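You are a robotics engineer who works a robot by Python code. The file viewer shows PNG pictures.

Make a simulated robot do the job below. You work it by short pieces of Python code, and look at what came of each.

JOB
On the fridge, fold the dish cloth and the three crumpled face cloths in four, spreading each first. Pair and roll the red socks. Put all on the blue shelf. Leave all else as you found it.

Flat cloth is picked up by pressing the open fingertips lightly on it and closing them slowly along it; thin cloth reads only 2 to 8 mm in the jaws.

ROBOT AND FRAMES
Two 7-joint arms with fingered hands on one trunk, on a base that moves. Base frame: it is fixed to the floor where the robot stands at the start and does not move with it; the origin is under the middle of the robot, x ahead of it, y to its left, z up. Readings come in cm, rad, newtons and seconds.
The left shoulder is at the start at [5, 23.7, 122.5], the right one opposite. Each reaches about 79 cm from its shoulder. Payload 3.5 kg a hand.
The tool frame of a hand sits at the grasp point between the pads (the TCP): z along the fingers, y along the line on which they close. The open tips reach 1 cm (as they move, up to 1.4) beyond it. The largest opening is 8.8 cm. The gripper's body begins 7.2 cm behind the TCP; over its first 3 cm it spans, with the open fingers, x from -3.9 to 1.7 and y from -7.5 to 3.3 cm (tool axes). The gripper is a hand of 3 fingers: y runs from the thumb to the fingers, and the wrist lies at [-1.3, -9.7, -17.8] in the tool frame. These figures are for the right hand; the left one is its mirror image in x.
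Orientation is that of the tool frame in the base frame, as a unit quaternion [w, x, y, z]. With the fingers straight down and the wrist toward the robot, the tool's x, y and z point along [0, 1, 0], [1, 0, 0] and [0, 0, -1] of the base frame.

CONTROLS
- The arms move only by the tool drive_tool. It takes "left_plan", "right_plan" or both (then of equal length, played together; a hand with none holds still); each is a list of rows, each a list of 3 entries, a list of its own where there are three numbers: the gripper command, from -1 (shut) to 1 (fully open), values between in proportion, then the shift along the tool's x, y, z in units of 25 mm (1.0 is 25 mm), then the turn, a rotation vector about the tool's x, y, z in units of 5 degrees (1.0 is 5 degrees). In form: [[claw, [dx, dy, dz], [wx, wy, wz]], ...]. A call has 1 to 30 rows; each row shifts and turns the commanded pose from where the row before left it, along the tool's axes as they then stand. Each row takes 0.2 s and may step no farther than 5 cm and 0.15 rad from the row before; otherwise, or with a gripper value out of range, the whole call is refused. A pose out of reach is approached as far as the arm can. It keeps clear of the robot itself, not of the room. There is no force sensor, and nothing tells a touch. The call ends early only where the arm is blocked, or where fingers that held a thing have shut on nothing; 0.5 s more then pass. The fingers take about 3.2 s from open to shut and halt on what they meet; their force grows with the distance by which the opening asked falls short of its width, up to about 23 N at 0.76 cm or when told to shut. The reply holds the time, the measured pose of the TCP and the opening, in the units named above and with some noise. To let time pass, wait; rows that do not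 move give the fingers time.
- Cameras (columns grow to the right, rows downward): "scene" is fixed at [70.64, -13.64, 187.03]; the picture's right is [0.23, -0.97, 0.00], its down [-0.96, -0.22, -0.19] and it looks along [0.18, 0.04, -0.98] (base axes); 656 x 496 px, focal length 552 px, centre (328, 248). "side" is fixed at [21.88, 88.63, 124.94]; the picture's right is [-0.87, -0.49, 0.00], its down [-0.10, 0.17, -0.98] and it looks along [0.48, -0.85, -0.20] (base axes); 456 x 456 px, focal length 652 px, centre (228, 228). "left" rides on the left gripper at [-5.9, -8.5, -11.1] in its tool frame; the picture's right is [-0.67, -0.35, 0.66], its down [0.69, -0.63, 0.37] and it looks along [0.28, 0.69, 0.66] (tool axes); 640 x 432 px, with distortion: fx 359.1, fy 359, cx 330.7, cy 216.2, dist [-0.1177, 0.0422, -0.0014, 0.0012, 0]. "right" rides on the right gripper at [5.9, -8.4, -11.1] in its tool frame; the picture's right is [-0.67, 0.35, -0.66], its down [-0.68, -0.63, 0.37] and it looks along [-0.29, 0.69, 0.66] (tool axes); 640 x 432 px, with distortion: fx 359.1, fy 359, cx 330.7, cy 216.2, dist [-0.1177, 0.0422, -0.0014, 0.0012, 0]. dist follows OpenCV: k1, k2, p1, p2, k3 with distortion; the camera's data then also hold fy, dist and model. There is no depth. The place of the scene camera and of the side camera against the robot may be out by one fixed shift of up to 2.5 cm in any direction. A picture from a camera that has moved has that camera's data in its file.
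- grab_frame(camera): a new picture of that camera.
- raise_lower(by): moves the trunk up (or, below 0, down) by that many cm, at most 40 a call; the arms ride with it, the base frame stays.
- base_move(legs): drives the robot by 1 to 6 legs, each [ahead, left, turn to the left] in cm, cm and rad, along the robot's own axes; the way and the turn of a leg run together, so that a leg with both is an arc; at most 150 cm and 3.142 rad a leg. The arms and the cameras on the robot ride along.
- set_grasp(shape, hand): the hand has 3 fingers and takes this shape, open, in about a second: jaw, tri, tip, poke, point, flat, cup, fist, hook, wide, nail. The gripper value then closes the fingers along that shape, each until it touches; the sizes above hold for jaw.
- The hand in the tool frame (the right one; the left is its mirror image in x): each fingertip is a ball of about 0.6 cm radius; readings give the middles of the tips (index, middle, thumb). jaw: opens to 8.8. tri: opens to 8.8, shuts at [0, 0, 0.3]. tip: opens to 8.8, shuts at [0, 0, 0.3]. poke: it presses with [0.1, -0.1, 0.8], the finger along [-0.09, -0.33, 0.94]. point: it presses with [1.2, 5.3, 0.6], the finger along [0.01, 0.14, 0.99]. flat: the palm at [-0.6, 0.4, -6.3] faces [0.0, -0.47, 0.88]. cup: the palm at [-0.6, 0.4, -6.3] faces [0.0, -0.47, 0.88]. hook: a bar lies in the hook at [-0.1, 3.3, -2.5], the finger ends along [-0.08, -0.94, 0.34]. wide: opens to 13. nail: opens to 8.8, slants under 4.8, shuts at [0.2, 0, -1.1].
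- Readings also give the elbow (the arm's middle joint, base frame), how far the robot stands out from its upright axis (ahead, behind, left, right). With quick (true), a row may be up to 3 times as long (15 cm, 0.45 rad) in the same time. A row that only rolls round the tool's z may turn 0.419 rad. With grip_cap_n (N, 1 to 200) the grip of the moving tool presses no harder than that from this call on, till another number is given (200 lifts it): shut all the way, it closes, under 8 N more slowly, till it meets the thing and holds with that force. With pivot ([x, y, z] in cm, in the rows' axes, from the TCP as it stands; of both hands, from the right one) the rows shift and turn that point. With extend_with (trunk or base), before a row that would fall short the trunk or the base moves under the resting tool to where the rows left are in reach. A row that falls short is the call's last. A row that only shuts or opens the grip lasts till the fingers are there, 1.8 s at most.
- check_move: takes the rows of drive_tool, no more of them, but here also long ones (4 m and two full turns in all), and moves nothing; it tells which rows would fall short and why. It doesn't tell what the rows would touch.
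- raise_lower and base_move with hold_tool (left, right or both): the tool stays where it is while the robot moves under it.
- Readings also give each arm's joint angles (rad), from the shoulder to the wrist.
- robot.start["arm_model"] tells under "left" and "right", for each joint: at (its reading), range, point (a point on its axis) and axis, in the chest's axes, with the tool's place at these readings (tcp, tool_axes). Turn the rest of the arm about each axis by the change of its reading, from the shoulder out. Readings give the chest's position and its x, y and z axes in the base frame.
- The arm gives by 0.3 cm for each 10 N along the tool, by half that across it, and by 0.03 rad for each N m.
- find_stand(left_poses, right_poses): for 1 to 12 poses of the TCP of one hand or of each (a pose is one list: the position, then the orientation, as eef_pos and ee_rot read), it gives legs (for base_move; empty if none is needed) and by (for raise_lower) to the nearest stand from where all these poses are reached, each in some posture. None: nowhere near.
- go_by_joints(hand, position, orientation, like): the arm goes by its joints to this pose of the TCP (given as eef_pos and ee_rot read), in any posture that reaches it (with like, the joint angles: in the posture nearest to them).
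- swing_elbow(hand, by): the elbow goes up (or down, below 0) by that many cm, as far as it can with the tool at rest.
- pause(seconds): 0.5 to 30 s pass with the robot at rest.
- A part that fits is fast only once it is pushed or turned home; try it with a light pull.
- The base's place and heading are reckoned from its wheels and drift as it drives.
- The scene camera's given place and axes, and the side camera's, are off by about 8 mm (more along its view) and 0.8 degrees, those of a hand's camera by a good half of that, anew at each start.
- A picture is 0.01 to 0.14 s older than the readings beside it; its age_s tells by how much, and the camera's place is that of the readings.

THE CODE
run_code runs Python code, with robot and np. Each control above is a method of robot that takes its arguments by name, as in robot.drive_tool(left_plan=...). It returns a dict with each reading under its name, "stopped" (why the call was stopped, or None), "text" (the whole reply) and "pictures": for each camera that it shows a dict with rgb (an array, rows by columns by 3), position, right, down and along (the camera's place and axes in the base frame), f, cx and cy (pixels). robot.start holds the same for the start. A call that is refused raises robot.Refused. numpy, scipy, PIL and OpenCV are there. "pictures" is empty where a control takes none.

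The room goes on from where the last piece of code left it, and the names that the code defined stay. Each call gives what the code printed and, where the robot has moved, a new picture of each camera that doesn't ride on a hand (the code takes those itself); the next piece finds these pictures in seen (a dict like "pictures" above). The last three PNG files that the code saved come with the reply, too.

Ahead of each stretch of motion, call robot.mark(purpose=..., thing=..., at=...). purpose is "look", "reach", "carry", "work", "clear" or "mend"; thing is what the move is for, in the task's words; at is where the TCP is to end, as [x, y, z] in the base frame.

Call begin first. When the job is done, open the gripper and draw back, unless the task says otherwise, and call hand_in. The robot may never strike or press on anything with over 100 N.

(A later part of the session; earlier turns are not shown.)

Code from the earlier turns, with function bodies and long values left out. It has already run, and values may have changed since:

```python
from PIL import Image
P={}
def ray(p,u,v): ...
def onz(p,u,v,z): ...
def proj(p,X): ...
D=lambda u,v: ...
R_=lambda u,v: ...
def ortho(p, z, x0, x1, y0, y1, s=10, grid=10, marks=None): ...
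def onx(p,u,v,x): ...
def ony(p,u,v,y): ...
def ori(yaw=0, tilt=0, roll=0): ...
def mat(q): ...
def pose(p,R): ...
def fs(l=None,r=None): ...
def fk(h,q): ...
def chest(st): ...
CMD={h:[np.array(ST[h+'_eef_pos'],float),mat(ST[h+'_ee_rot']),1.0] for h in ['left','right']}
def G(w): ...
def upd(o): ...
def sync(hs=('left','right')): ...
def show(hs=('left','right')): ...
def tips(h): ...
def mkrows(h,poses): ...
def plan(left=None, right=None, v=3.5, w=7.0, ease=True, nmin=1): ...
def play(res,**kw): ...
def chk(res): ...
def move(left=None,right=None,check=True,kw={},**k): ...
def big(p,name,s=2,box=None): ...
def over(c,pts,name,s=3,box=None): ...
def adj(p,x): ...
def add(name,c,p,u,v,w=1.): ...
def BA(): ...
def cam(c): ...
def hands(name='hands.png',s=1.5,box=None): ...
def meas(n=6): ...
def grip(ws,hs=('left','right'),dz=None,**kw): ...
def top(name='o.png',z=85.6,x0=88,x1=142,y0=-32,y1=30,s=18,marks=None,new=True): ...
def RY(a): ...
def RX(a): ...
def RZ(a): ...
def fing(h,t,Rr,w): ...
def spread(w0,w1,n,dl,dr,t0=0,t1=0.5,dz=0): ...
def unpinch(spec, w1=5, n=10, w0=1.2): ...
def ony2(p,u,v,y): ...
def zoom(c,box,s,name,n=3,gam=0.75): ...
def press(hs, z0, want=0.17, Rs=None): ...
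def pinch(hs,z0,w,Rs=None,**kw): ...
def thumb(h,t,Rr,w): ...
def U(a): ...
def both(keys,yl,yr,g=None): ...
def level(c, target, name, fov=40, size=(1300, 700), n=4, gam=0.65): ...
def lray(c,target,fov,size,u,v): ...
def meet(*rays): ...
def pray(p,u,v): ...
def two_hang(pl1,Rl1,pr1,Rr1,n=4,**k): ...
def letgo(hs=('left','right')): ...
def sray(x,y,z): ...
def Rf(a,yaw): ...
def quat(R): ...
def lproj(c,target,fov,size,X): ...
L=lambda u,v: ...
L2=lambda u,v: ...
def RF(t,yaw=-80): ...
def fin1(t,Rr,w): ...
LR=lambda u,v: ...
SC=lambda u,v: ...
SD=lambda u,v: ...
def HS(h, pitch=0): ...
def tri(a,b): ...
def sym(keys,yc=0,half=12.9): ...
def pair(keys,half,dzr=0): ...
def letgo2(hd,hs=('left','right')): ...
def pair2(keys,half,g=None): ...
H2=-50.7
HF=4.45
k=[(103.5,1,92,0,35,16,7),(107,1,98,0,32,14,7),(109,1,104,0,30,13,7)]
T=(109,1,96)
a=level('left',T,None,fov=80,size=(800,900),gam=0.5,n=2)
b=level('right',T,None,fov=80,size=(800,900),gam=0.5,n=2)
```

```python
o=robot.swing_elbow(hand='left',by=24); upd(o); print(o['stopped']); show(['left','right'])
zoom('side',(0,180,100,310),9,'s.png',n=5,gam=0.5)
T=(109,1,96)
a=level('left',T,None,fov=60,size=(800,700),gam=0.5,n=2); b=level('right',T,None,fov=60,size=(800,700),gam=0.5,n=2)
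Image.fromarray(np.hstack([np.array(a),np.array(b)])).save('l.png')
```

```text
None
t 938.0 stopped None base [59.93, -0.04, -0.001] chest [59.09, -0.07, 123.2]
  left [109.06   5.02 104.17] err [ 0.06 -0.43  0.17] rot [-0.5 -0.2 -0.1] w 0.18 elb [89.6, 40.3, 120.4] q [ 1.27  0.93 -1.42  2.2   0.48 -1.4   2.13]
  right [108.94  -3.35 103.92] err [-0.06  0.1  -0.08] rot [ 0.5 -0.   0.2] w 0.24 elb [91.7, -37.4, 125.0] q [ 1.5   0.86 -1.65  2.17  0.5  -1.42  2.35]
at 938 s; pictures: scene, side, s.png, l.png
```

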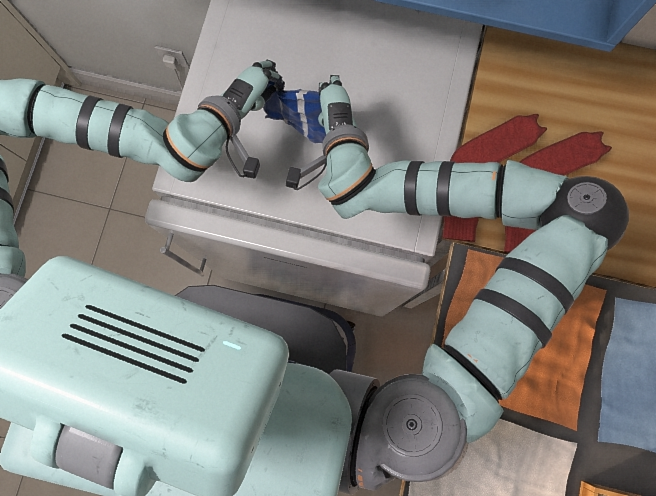

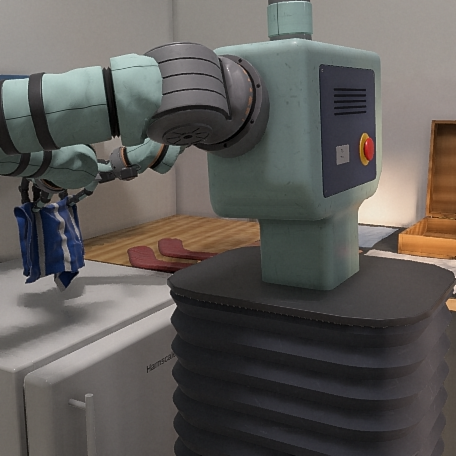

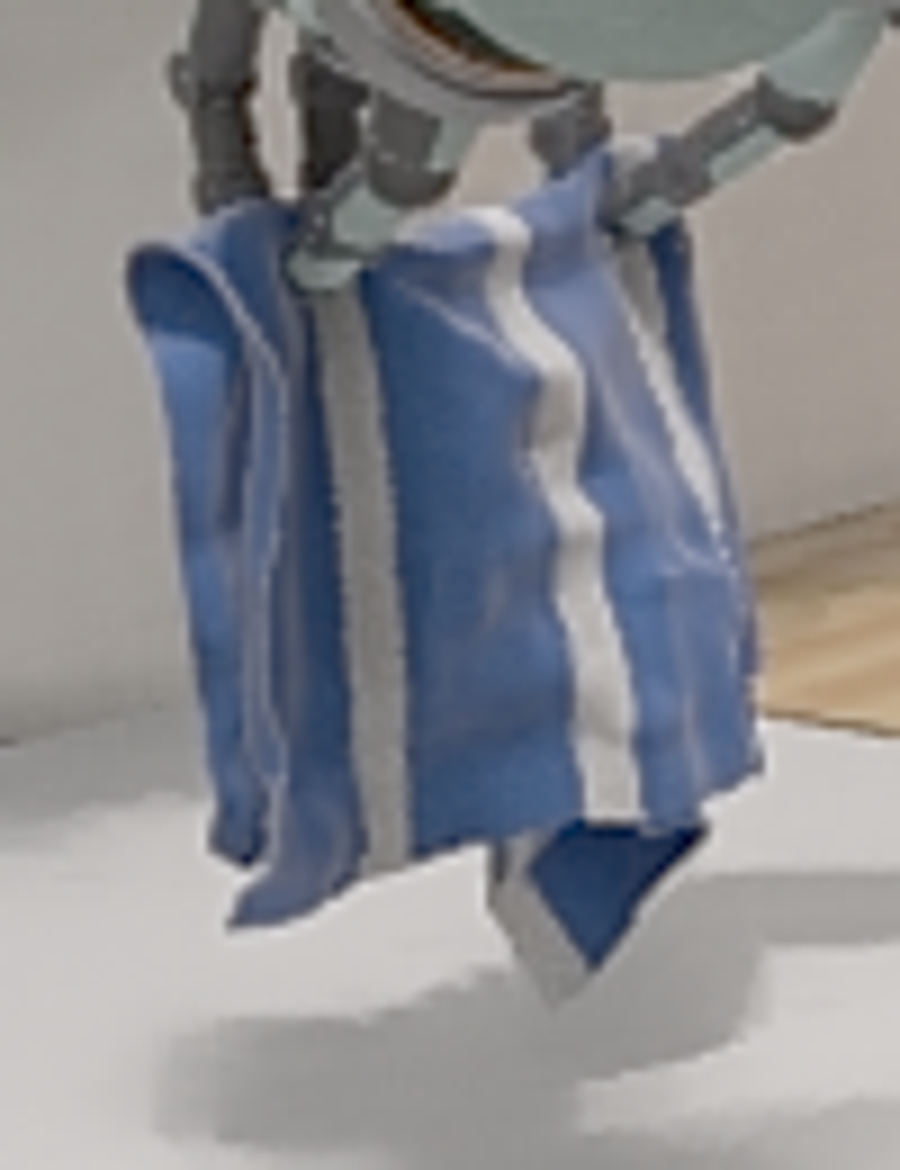

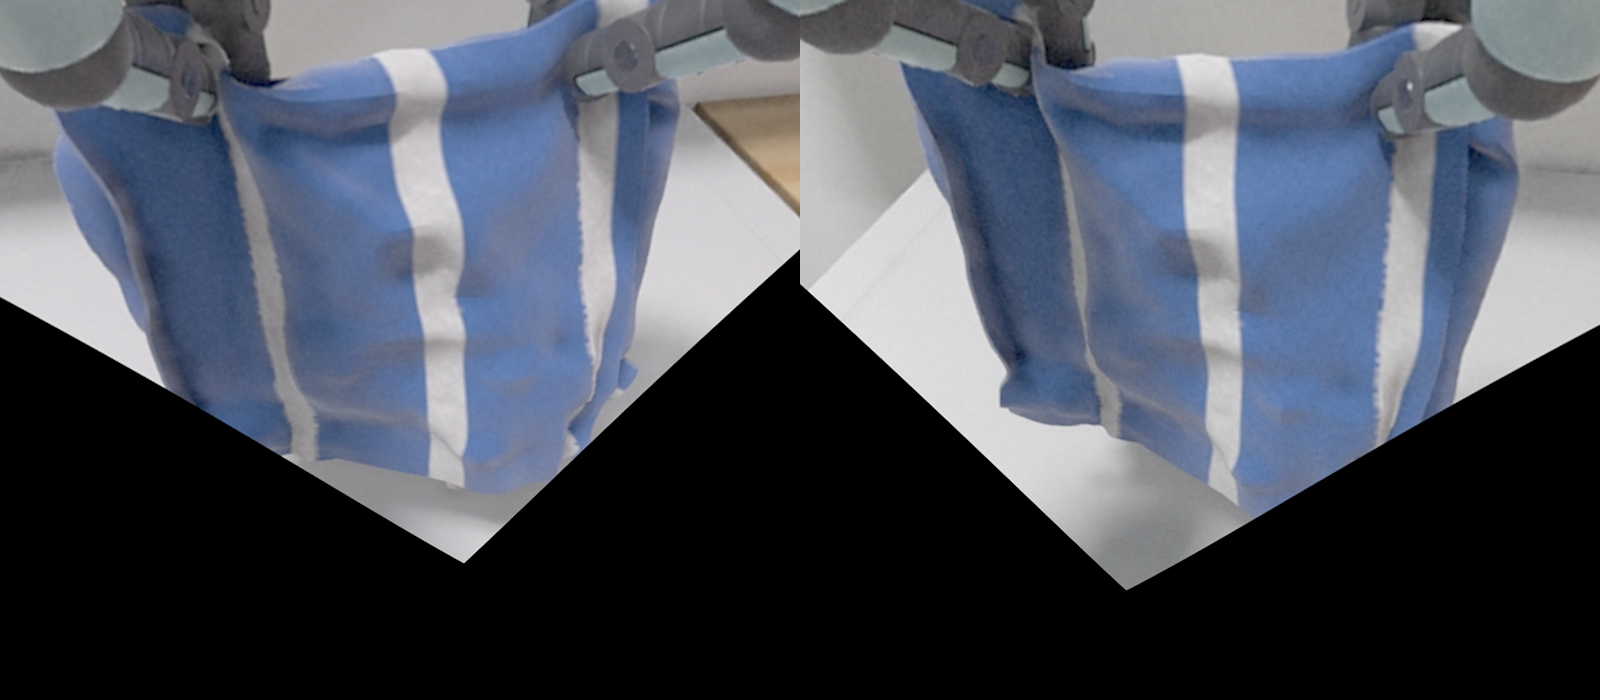

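```python
robot.mark(purpose='mend',thing='dish cloth',at=[101,-3.3,87.5])
k=[(114.5,1,103.8,0,32,14,7),(114,1,100.5,0,32,15,7),(111,1,97,0,32,16,7),(107.5,1,93.3,0,32,17,7),(104,1,90,0,32,18,7),(101.2,1,87.6,0,32,18,7)]
move(**pair2(k,4.3),v=2.2,w=5)
letgo2(0,hs=['right'])
move(right=[((104,-8,93),ori(15,10),G(4.4)),((112,-8,93),ori(20,2))],v=3)
show(['left','right'])
hands('hands.png',1.2); top('o.png',z=85.7,x0=95,x1=126,y0=-16,y1=18,s=32)
```

```text
t 945.6 stopped None base [59.94, -0.04, -0.001] chest [59.05, -0.05, 123.28]
  left [101.26   5.14  87.69] err [ 0.06 -0.16  0.09] rot [-0.1 -0.3  0.1] w 0.18 elb [84.2, 40.4, 108.2] q [ 0.84  0.79 -1.59  2.06 -0.18 -1.31  2.23]
  right [112.06  -8.02  92.93] err [ 0.06 -0.02 -0.07] rot [ 0.4 -0.1  0.1] w 4.28 elb [92.5, -35.5, 125.1] q [ 1.53  0.8  -1.79  1.77  0.94 -0.89  1.69]
at 946 s; pictures: scene, side, hands.png, o.png
```

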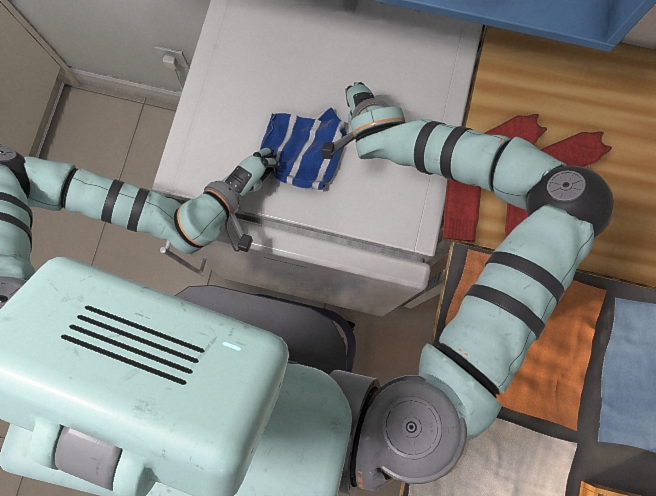

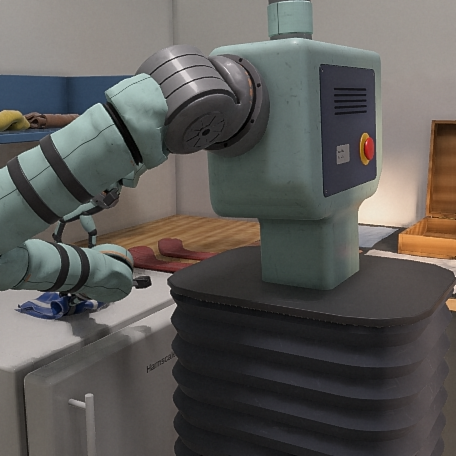

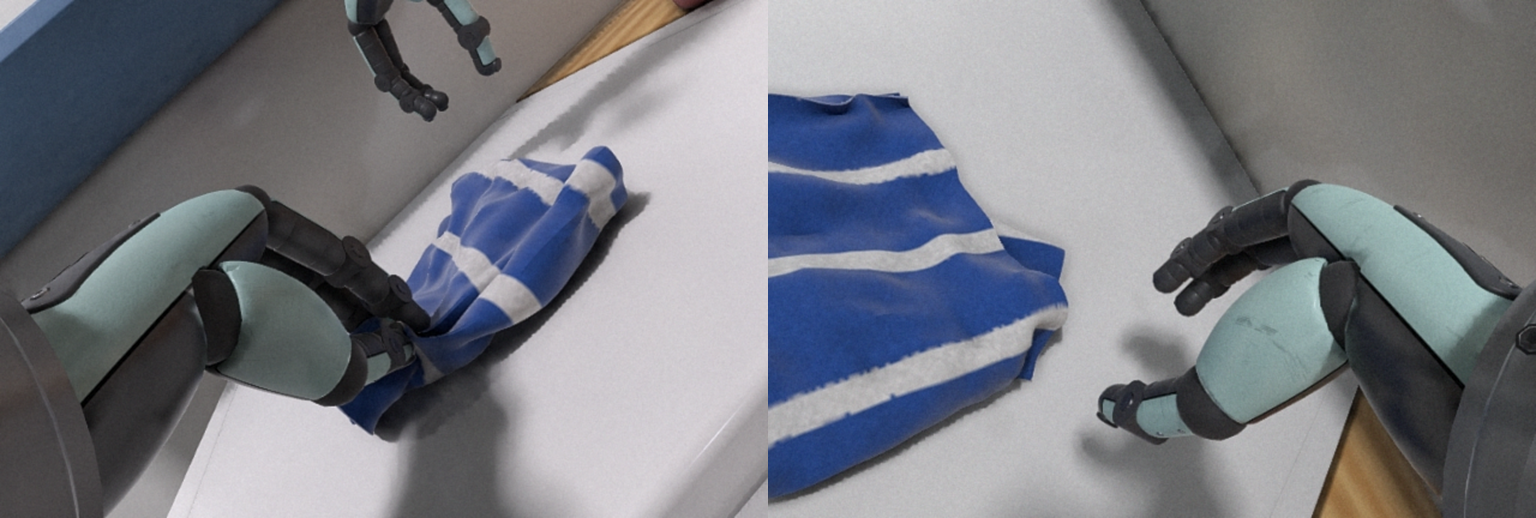

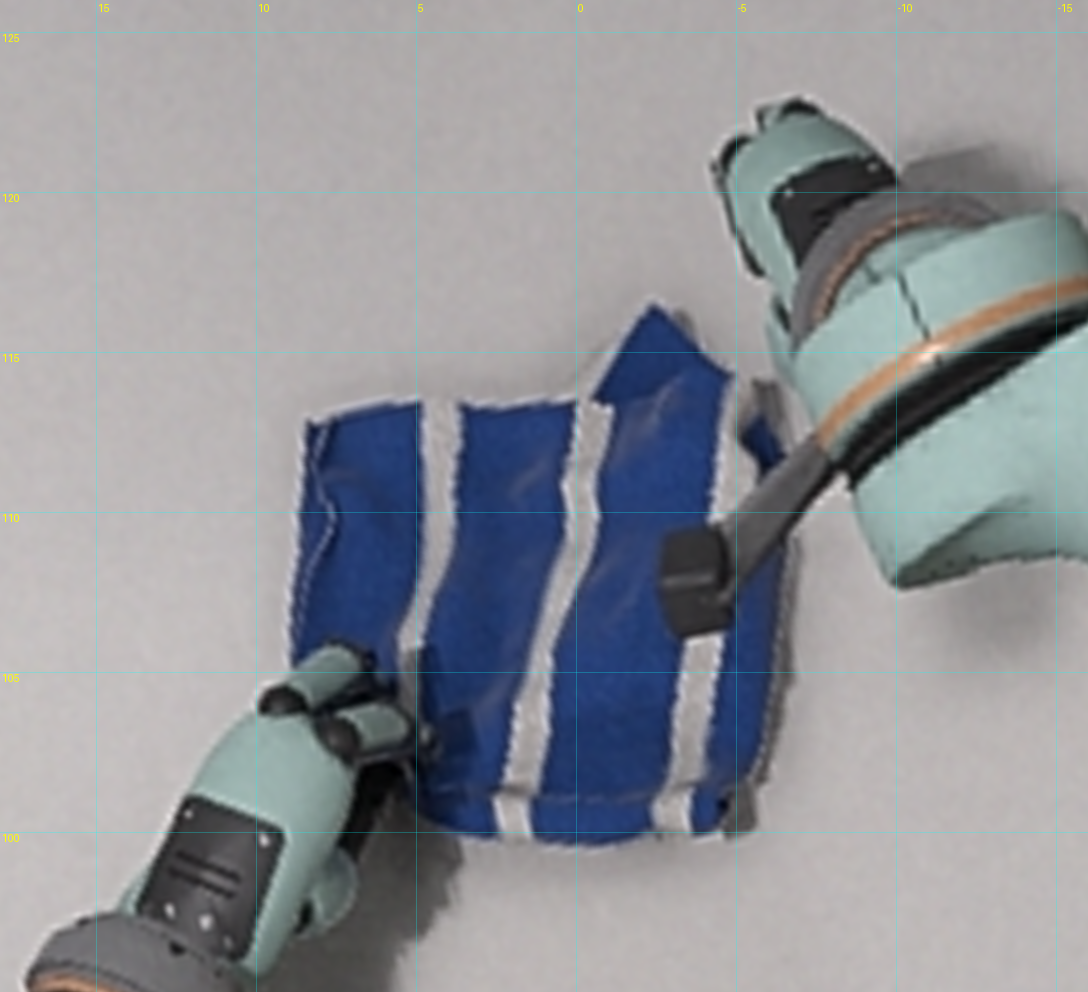

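```python
T=(115,-2.5,85.8)
a=level('right',T,None,fov=26,size=(900,800),gam=0.8,n=6); cr=P['right']['position'].copy()
acc=np.mean([cam('scene')['rgb'].astype(float) for i in range(8)],0); ps=dict(P['scene']); ps['rgb']=acc.astype(np.uint8)
b=ortho(ps,85.7,109,121,-9,4.5,66.67,grid=2)
Image.fromarray(np.hstack([np.array(a),np.array(b)[:800]])).save('l.png')
ortho(P['right'],85.5,109,121,-9,4.5,66,grid=2).save('o.png')
```

```text
at 946 s; pictures: l.png, o.png
```

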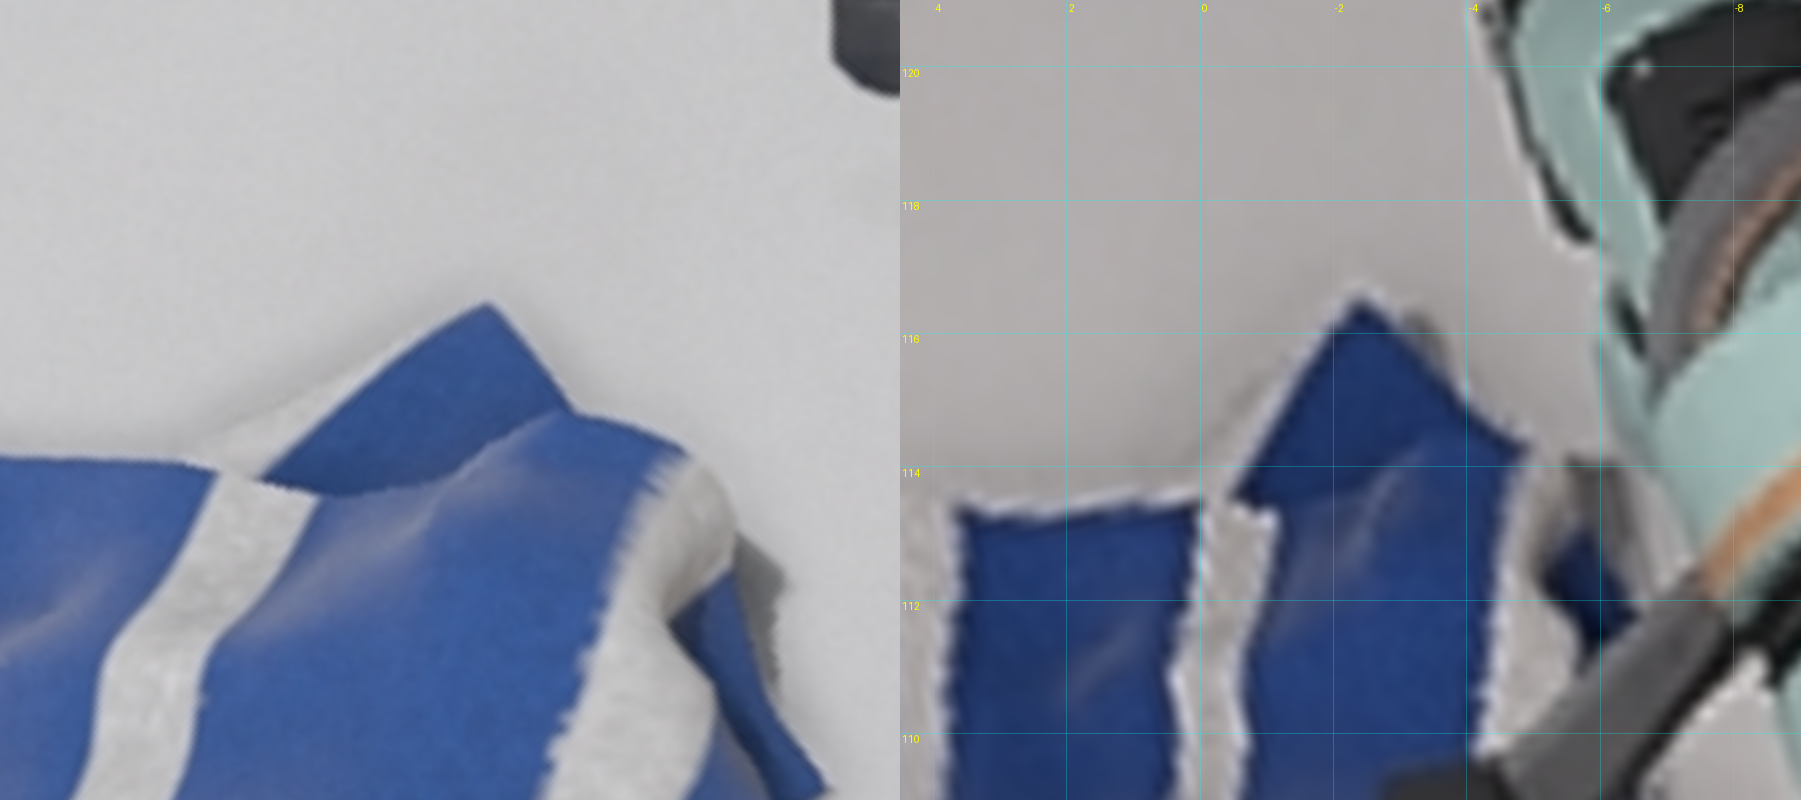

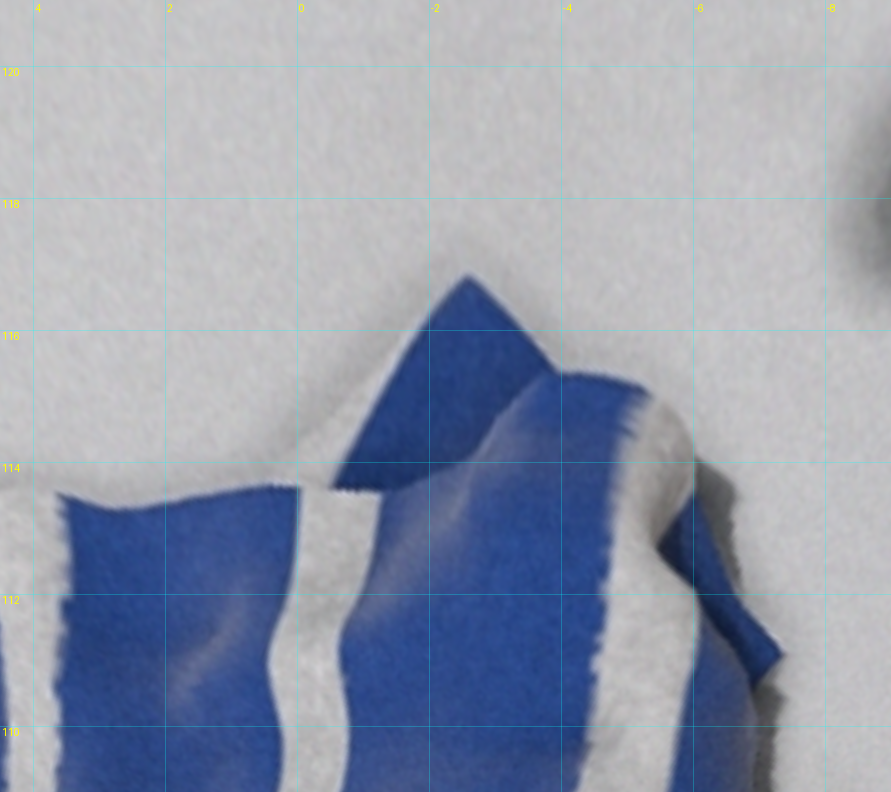

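```python
robot.mark(purpose='mend',thing='dish cloth',at=[117,-2.4,86.2])
R1=ori(0,-20); f0=np.array([115.25,-2.15,85.9])
move(right=[fing('right',f0+[0.3,-0.5,4],ori(5,-12),3.2),fing('right',f0+[0,0,1.2],R1,3.2)],v=2.2)
print(tips('right').round(2))
press(['right'],CMD['right'][0][2]-1.15,want=0.13)
p=CMD['right'][0].copy()
move(right=[(p+[4.3,-0.4,0.02],R1)],v=1.0); print(tips('right').round(2)); show(['right'])
hands('hands.png',1.2); top('o.png',z=85.7,x0=95,x1=126,y0=-16,y1=18,s=32)
```

```text
[[115.27  -1.33  87.  ]
 [115.25  -2.72  86.98]
 [111.1   -1.85  88.64]]
  press {'right': (86.98, np.float64(-0.03))}
  press {'right': (86.81, np.float64(0.0))}
  press {'right': (86.73, np.float64(0.12))}
  tips right [[115.25, -1.35, 85.81], [115.26, -2.75, 85.73], [111.16, -1.81, 87.26]]
[[119.49  -1.72  85.82]
 [119.55  -3.2   85.7 ]
 [115.4   -2.18  87.26]]
t 951.2 stopped None base [59.94, -0.04, -0.001] chest [58.97, 0.04, 123.28]
  right [117.6   -2.23  86.73] err [0.03 0.12 0.05] rot [ 0.3 -0.1  0. ] w 3.06 elb [94.1, -20.8, 118.2] q [ 1.46  0.26 -1.68  0.8   1.77 -1.12  1.24]
at 951 s; pictures: scene, side, hands.png, o.png
```

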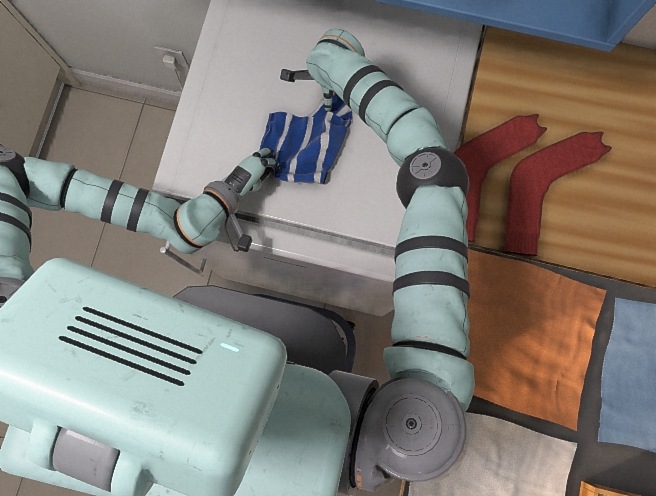

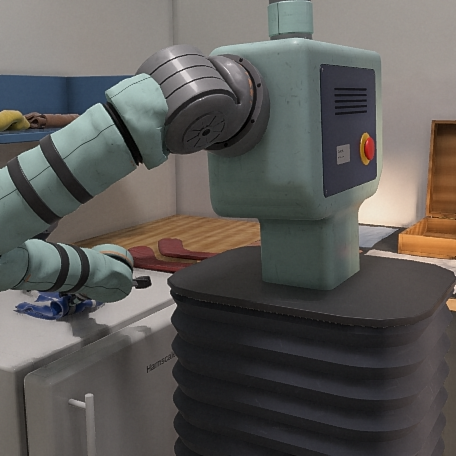

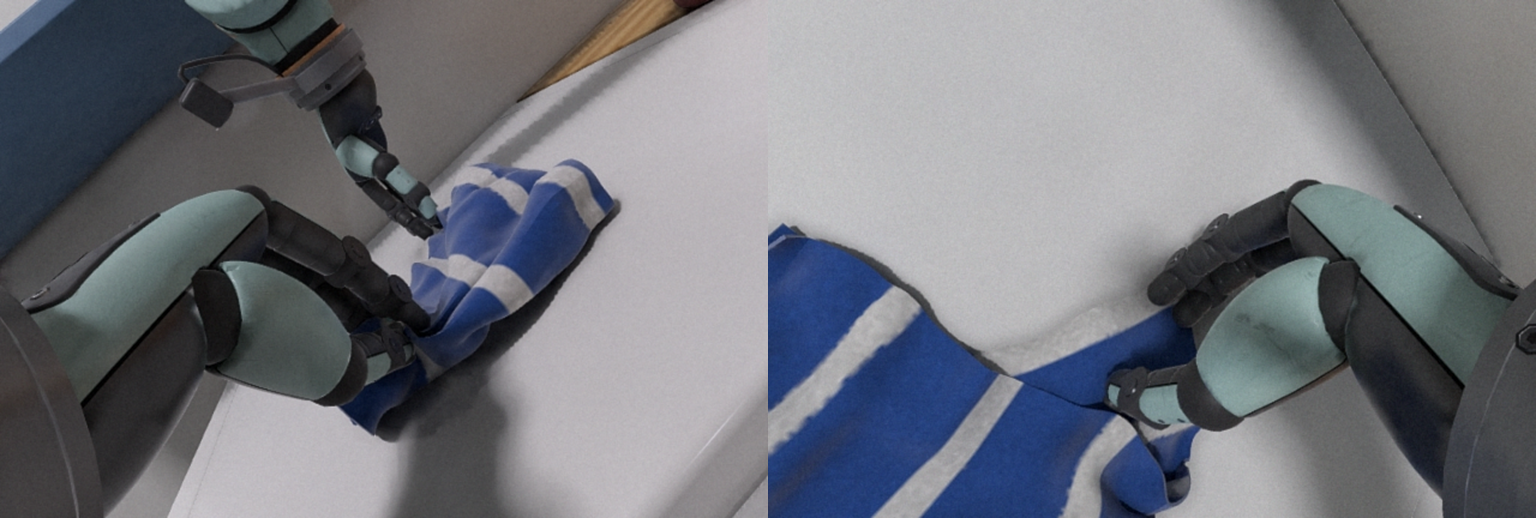

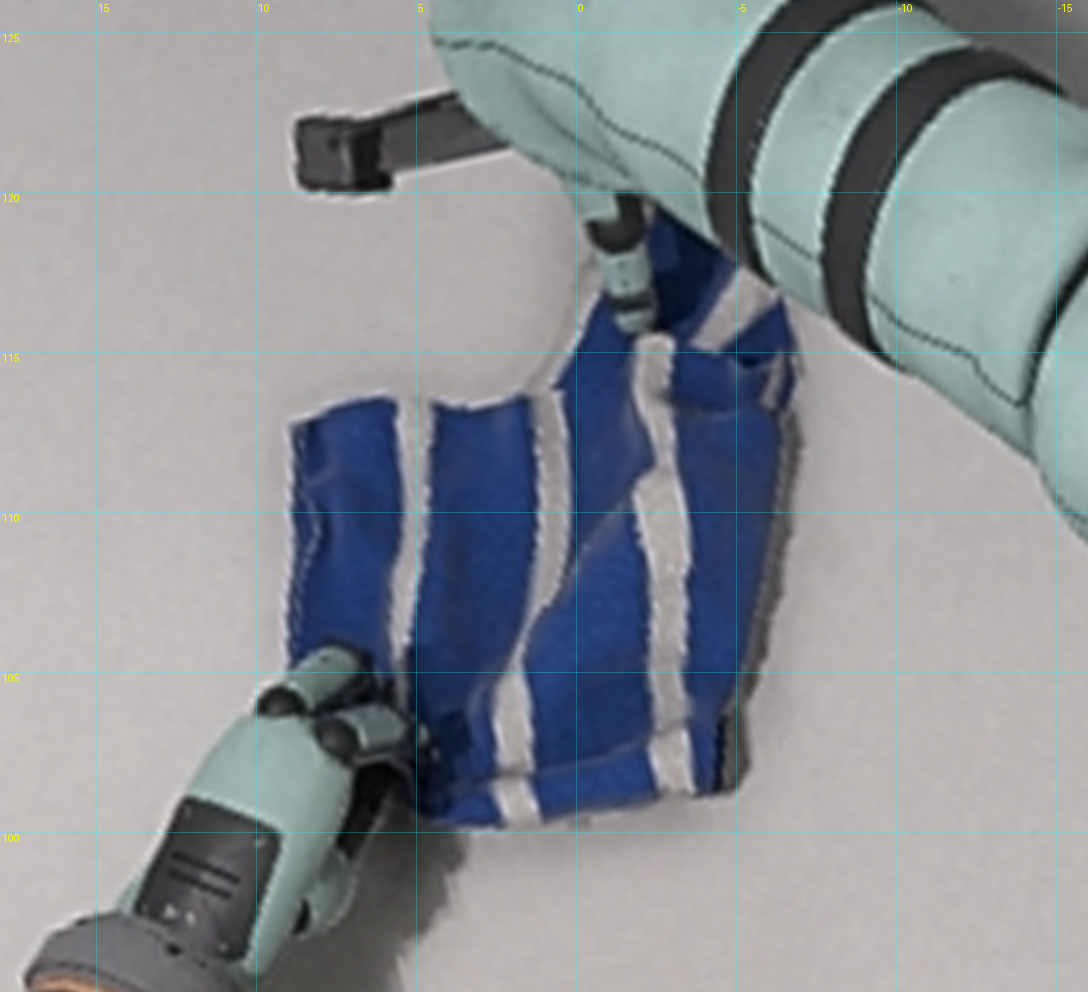

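```python
R2=ori(-4,1.5); f1=np.array([120.8,-2.7,85.72])
move(right=[fing('right',(120.3,-2.6,85.72),ori(-2,-9),2.8),fing('right',f1,R2,2.8)],v=0.8,w=4); print(tips('right').round(2)); show(['right'])
big(cam('right'),'a.png',2,box=(200,120,520,432))
grip([2.4,2.0,1.6,1.2,0,0],hs=['right']); show(['right'])
move(right=[(CMD['right'][0]+[-1,-1,4],ori(0,8))],v=1.6); show(['right'])
hands('hands.png',1.2)
```

```text
[[120.95  -1.9   85.71]
 [120.85  -3.25  85.75]
 [116.82  -2.05  85.71]]
t 953.1 stopped None base [59.94, -0.04, -0.001] chest [59.02, 0.03, 123.3]
  right [118.85  -2.24  86.03] err [0.06 0.12 0.04] rot [0.4 0.2 0. ] w 2.96 elb [94.7, -21.8, 120.6] q [ 1.54  0.3  -1.96  1.13  1.19 -0.94  1.98]
t 955.0 stopped None base [59.94, -0.04, -0.001] chest [59.04, 0.03, 123.3]
  right [118.86  -2.22  86.03] err [0.07 0.14 0.04] rot [0.3 0.1 0. ] w 0.0 elb [94.7, -21.8, 120.6] q [ 1.54  0.3  -1.96  1.13  1.19 -0.94  1.98]
STOPPED stopped in row 4 (right hand): the held thing left the tool; the commanded pose is now the measured one
t 956.1 stopped stopped in row 4 (right hand): the held thing left the tool; the commanded pose is now the measured one base [59.93, -0.04, -0.001] chest [59.05, -0.0, 123.29]
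  right [118.19  -2.93  88.48] err [ 0.4   0.43 -1.51] rot [ 0.3  2.1 -1.3] w 0.0 elb [94.9, -23.9, 122.8] q [ 1.59  0.39 -1.96  1.32  1.03 -1.    2.13]
t 956.1 stopped stopped in row 4 (right hand): the held thing left the tool; the commanded pose is now the measured one base [59.93, -0.04, -0.001] chest [59.05, -0.0, 123.29]
  right [118.19  -2.93  88.48] err [0. 0. 0.] rot [0. 0. 0.] w 0.0 elb [94.9, -23.9, 122.8] q [ 1.59  0.39 -1.96  1.32  1.03 -1.    2.13]
at 956 s; pictures: scene, side, a.png, hands.png
```

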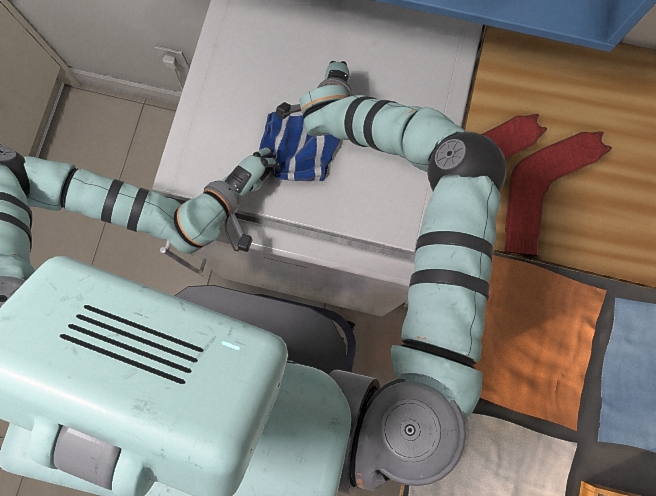

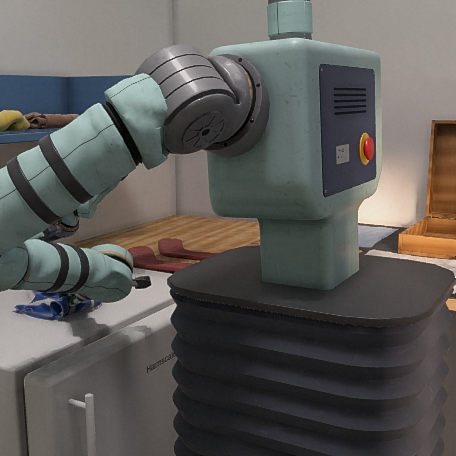

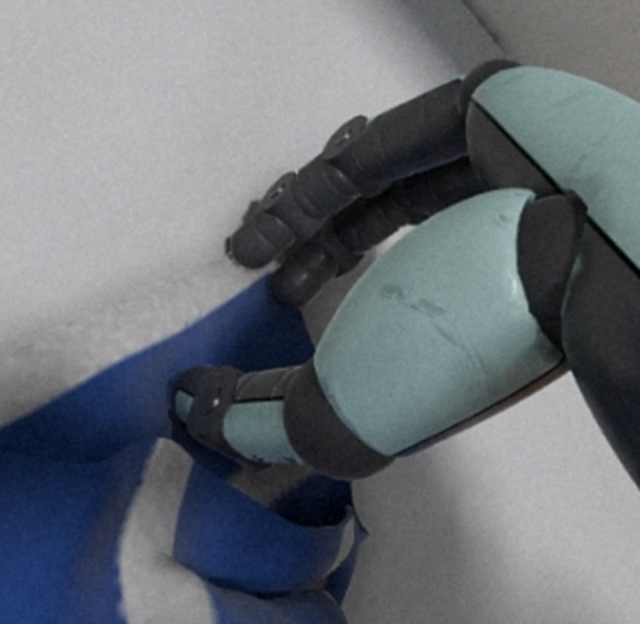

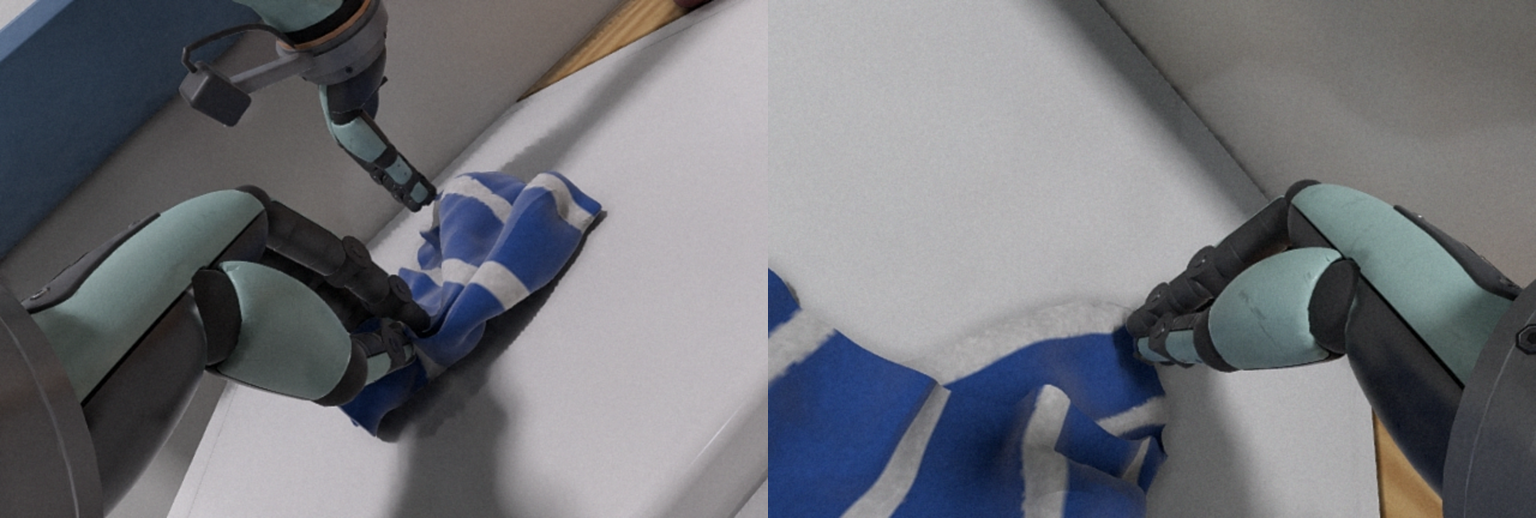

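```python
move(right=[((117,-3.5,90),ori(10,2),G(3.8))],v=1,nmin=8)
acc=np.mean([cam('right')['rgb'].astype(float) for i in range(4)],0); pp=dict(P['right']); pp['rgb']=(255*(acc/255)**0.8).astype(np.uint8)
ortho(pp,85.5,110,126,-11,7,55,grid=2).save('o.png'); big(P['right'],'r.png',2); show(['right'])
```

```text
t 958.5 stopped None base [59.94, -0.04, -0.001] chest [59.07, -0.01, 123.29]
  right [117.04  -3.49  89.97] err [ 0.04  0.01 -0.03] rot [ 0.2  0.1 -0.1] w 3.82 elb [94.9, -26.2, 124.9] q [ 1.63  0.49 -1.97  1.4   1.06 -0.82  1.86]
at 959 s; pictures: scene, side, o.png, r.png
```

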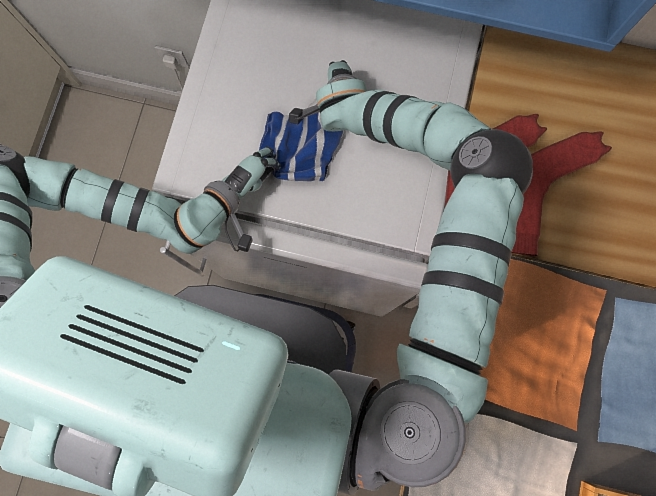

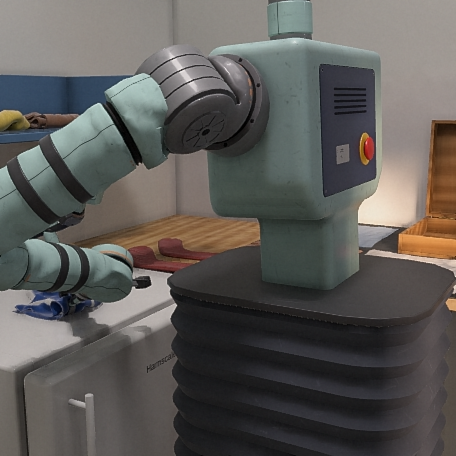

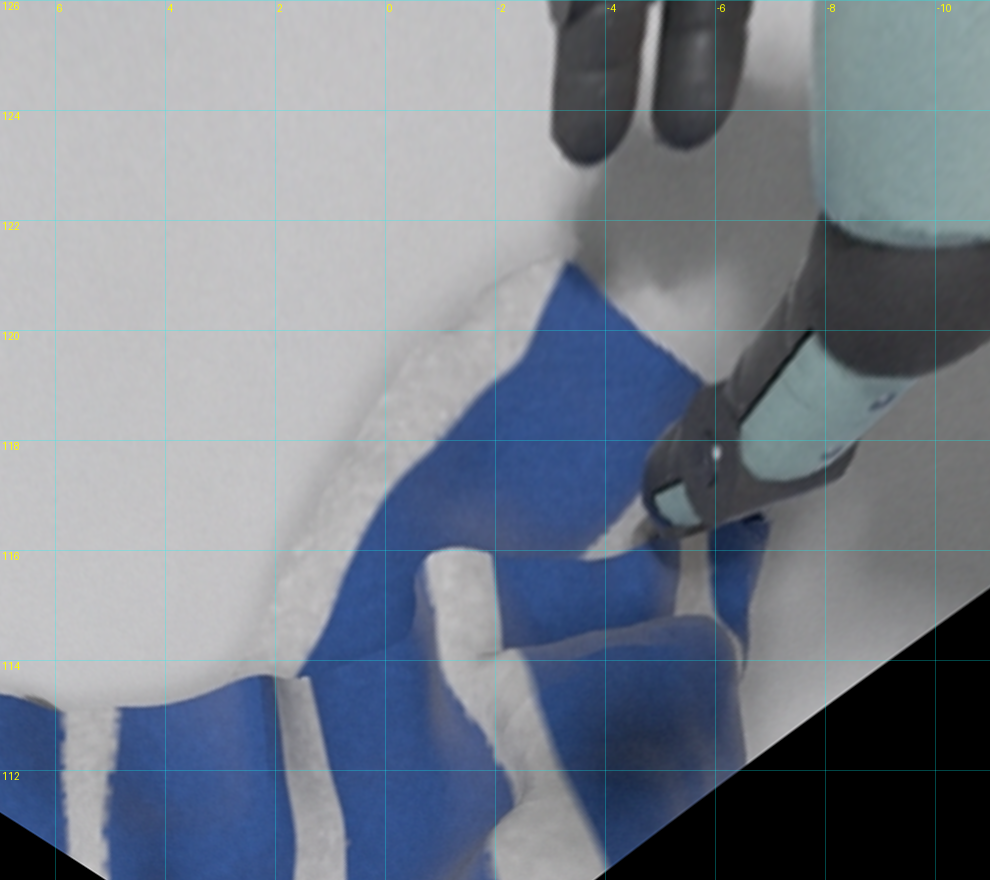

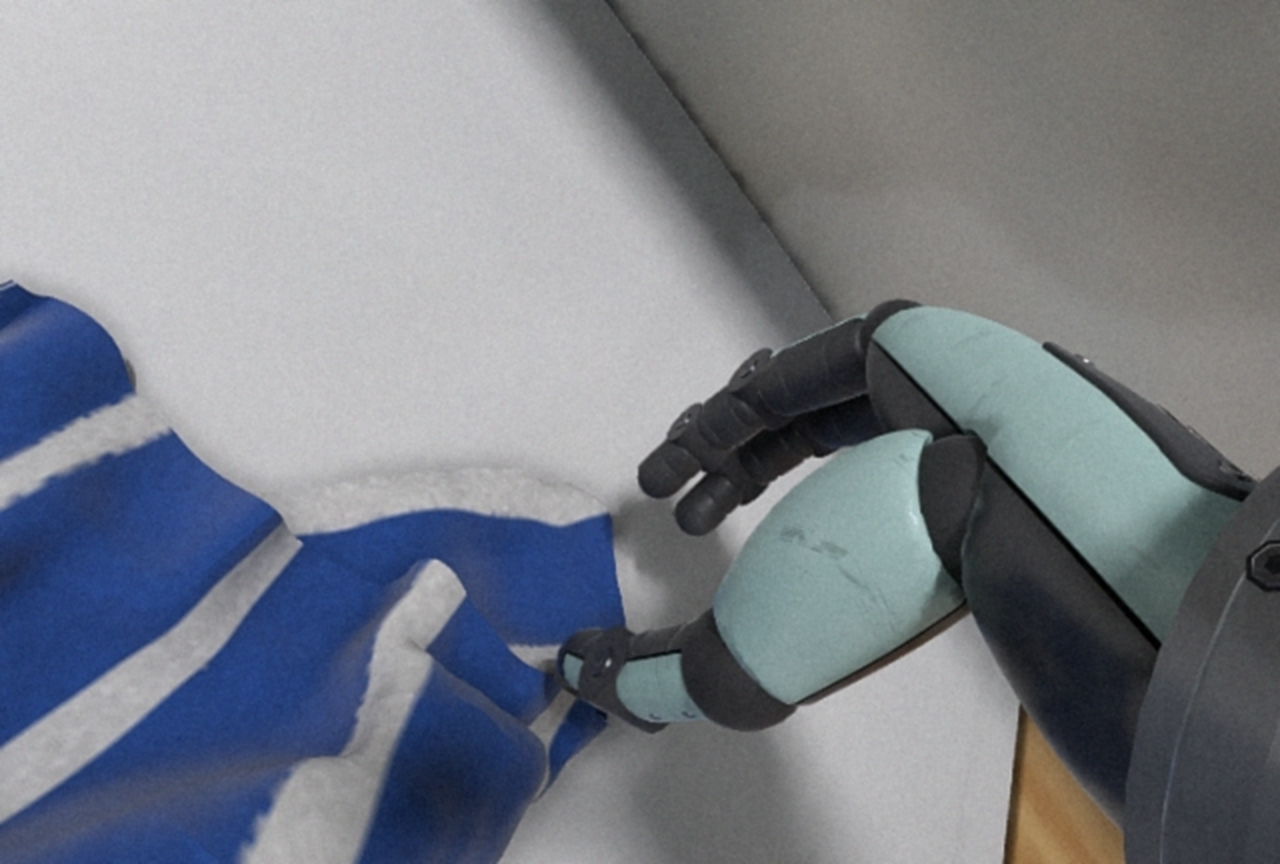

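```python
R2=ori(24,1.0); f1=np.array([119.55,-2.3,86.9])
move(right=[fing('right',f1,R2,2.9)],v=1.2,nmin=6)
dz=press(['right'],86.05,want=0.18)
grip([2.5,2.1,1.7],hs=['right'],dz=dz); show(['right'])
big(cam('right'),'a.png',3,box=(200,120,520,432))
```

```text
press {'right': (86.06, np.float64(0.01))}
  press {'right': (86.03, np.float64(0.18))}
  tips right [[119.28, -1.69, 85.8], [119.73, -2.95, 85.67], [115.7, -3.81, 85.82]]
t 963.3 stopped None base [59.94, -0.04, -0.001] chest [59.07, -0.0, 123.29]
  right [117.62  -2.99  85.91] err [ 0.05 -0.03  0.07] rot [ 0.   0.1 -0.2] w 1.1 elb [94.8, -25.6, 121.9] q [ 1.55  0.44 -2.01  1.24  1.03 -0.53  1.51]
at 963 s; pictures: scene, side, a.png
```

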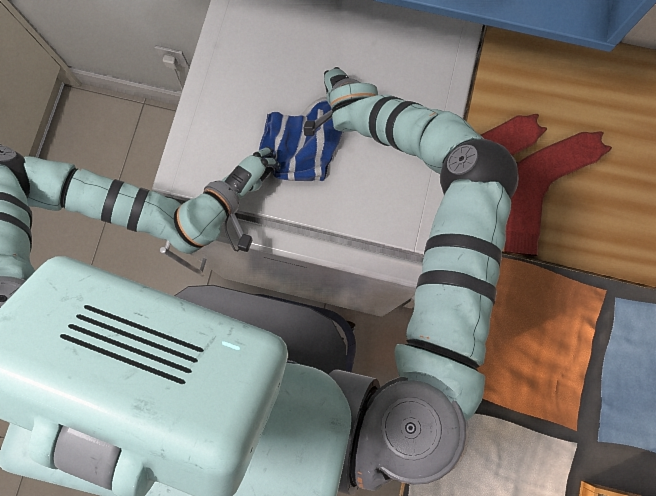

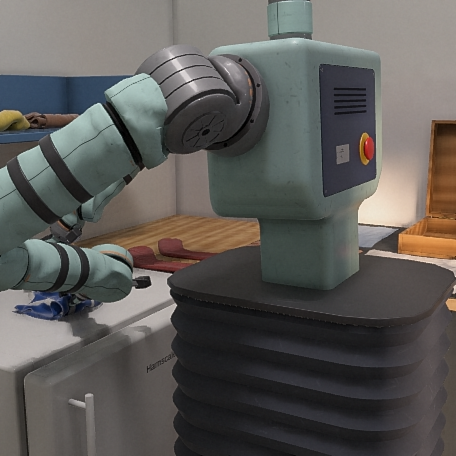

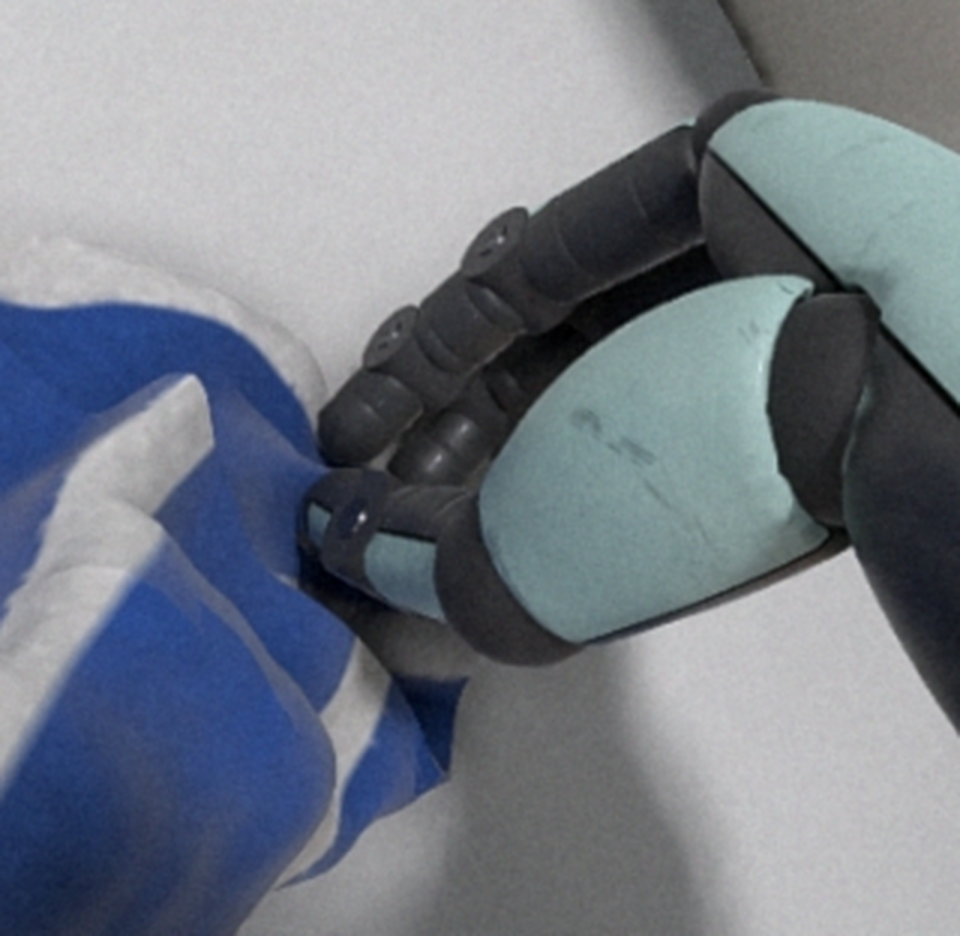

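```python
grip([1.2,0,0],hs=['right']); show(['right'])
move(right=[(CMD['right'][0]+[-1,-1,4],ori(20,8))],v=1.6); show(['right'])
big(cam('right'),'a.png',3,box=(200,120,520,432)); big(cam('left'),'l.png',2)
```

```text
t 965.3 stopped None base [59.93, -0.04, -0.001] chest [58.94, 0.0, 123.3]
  right [117.6   -2.96  86.11] err [0.03 0.   0.27] rot [-0.  -0.  -0.2] w 0.0 elb [94.8, -25.6, 122.0] q [ 1.55  0.44 -2.01  1.24  1.03 -0.53  1.5 ]
t 966.7 stopped None base [59.94, -0.04, -0.001] chest [59.07, -0.02, 123.27]
  right [116.58  -4.01  89.93] err [ 0.01 -0.05  0.09] rot [-0.   0.   0.2] w 0.0 elb [94.3, -30.0, 123.0] q [ 1.53  0.59 -1.88  1.51  0.75 -0.76  1.83]
at 967 s; pictures: scene, side, a.png, l.png
```

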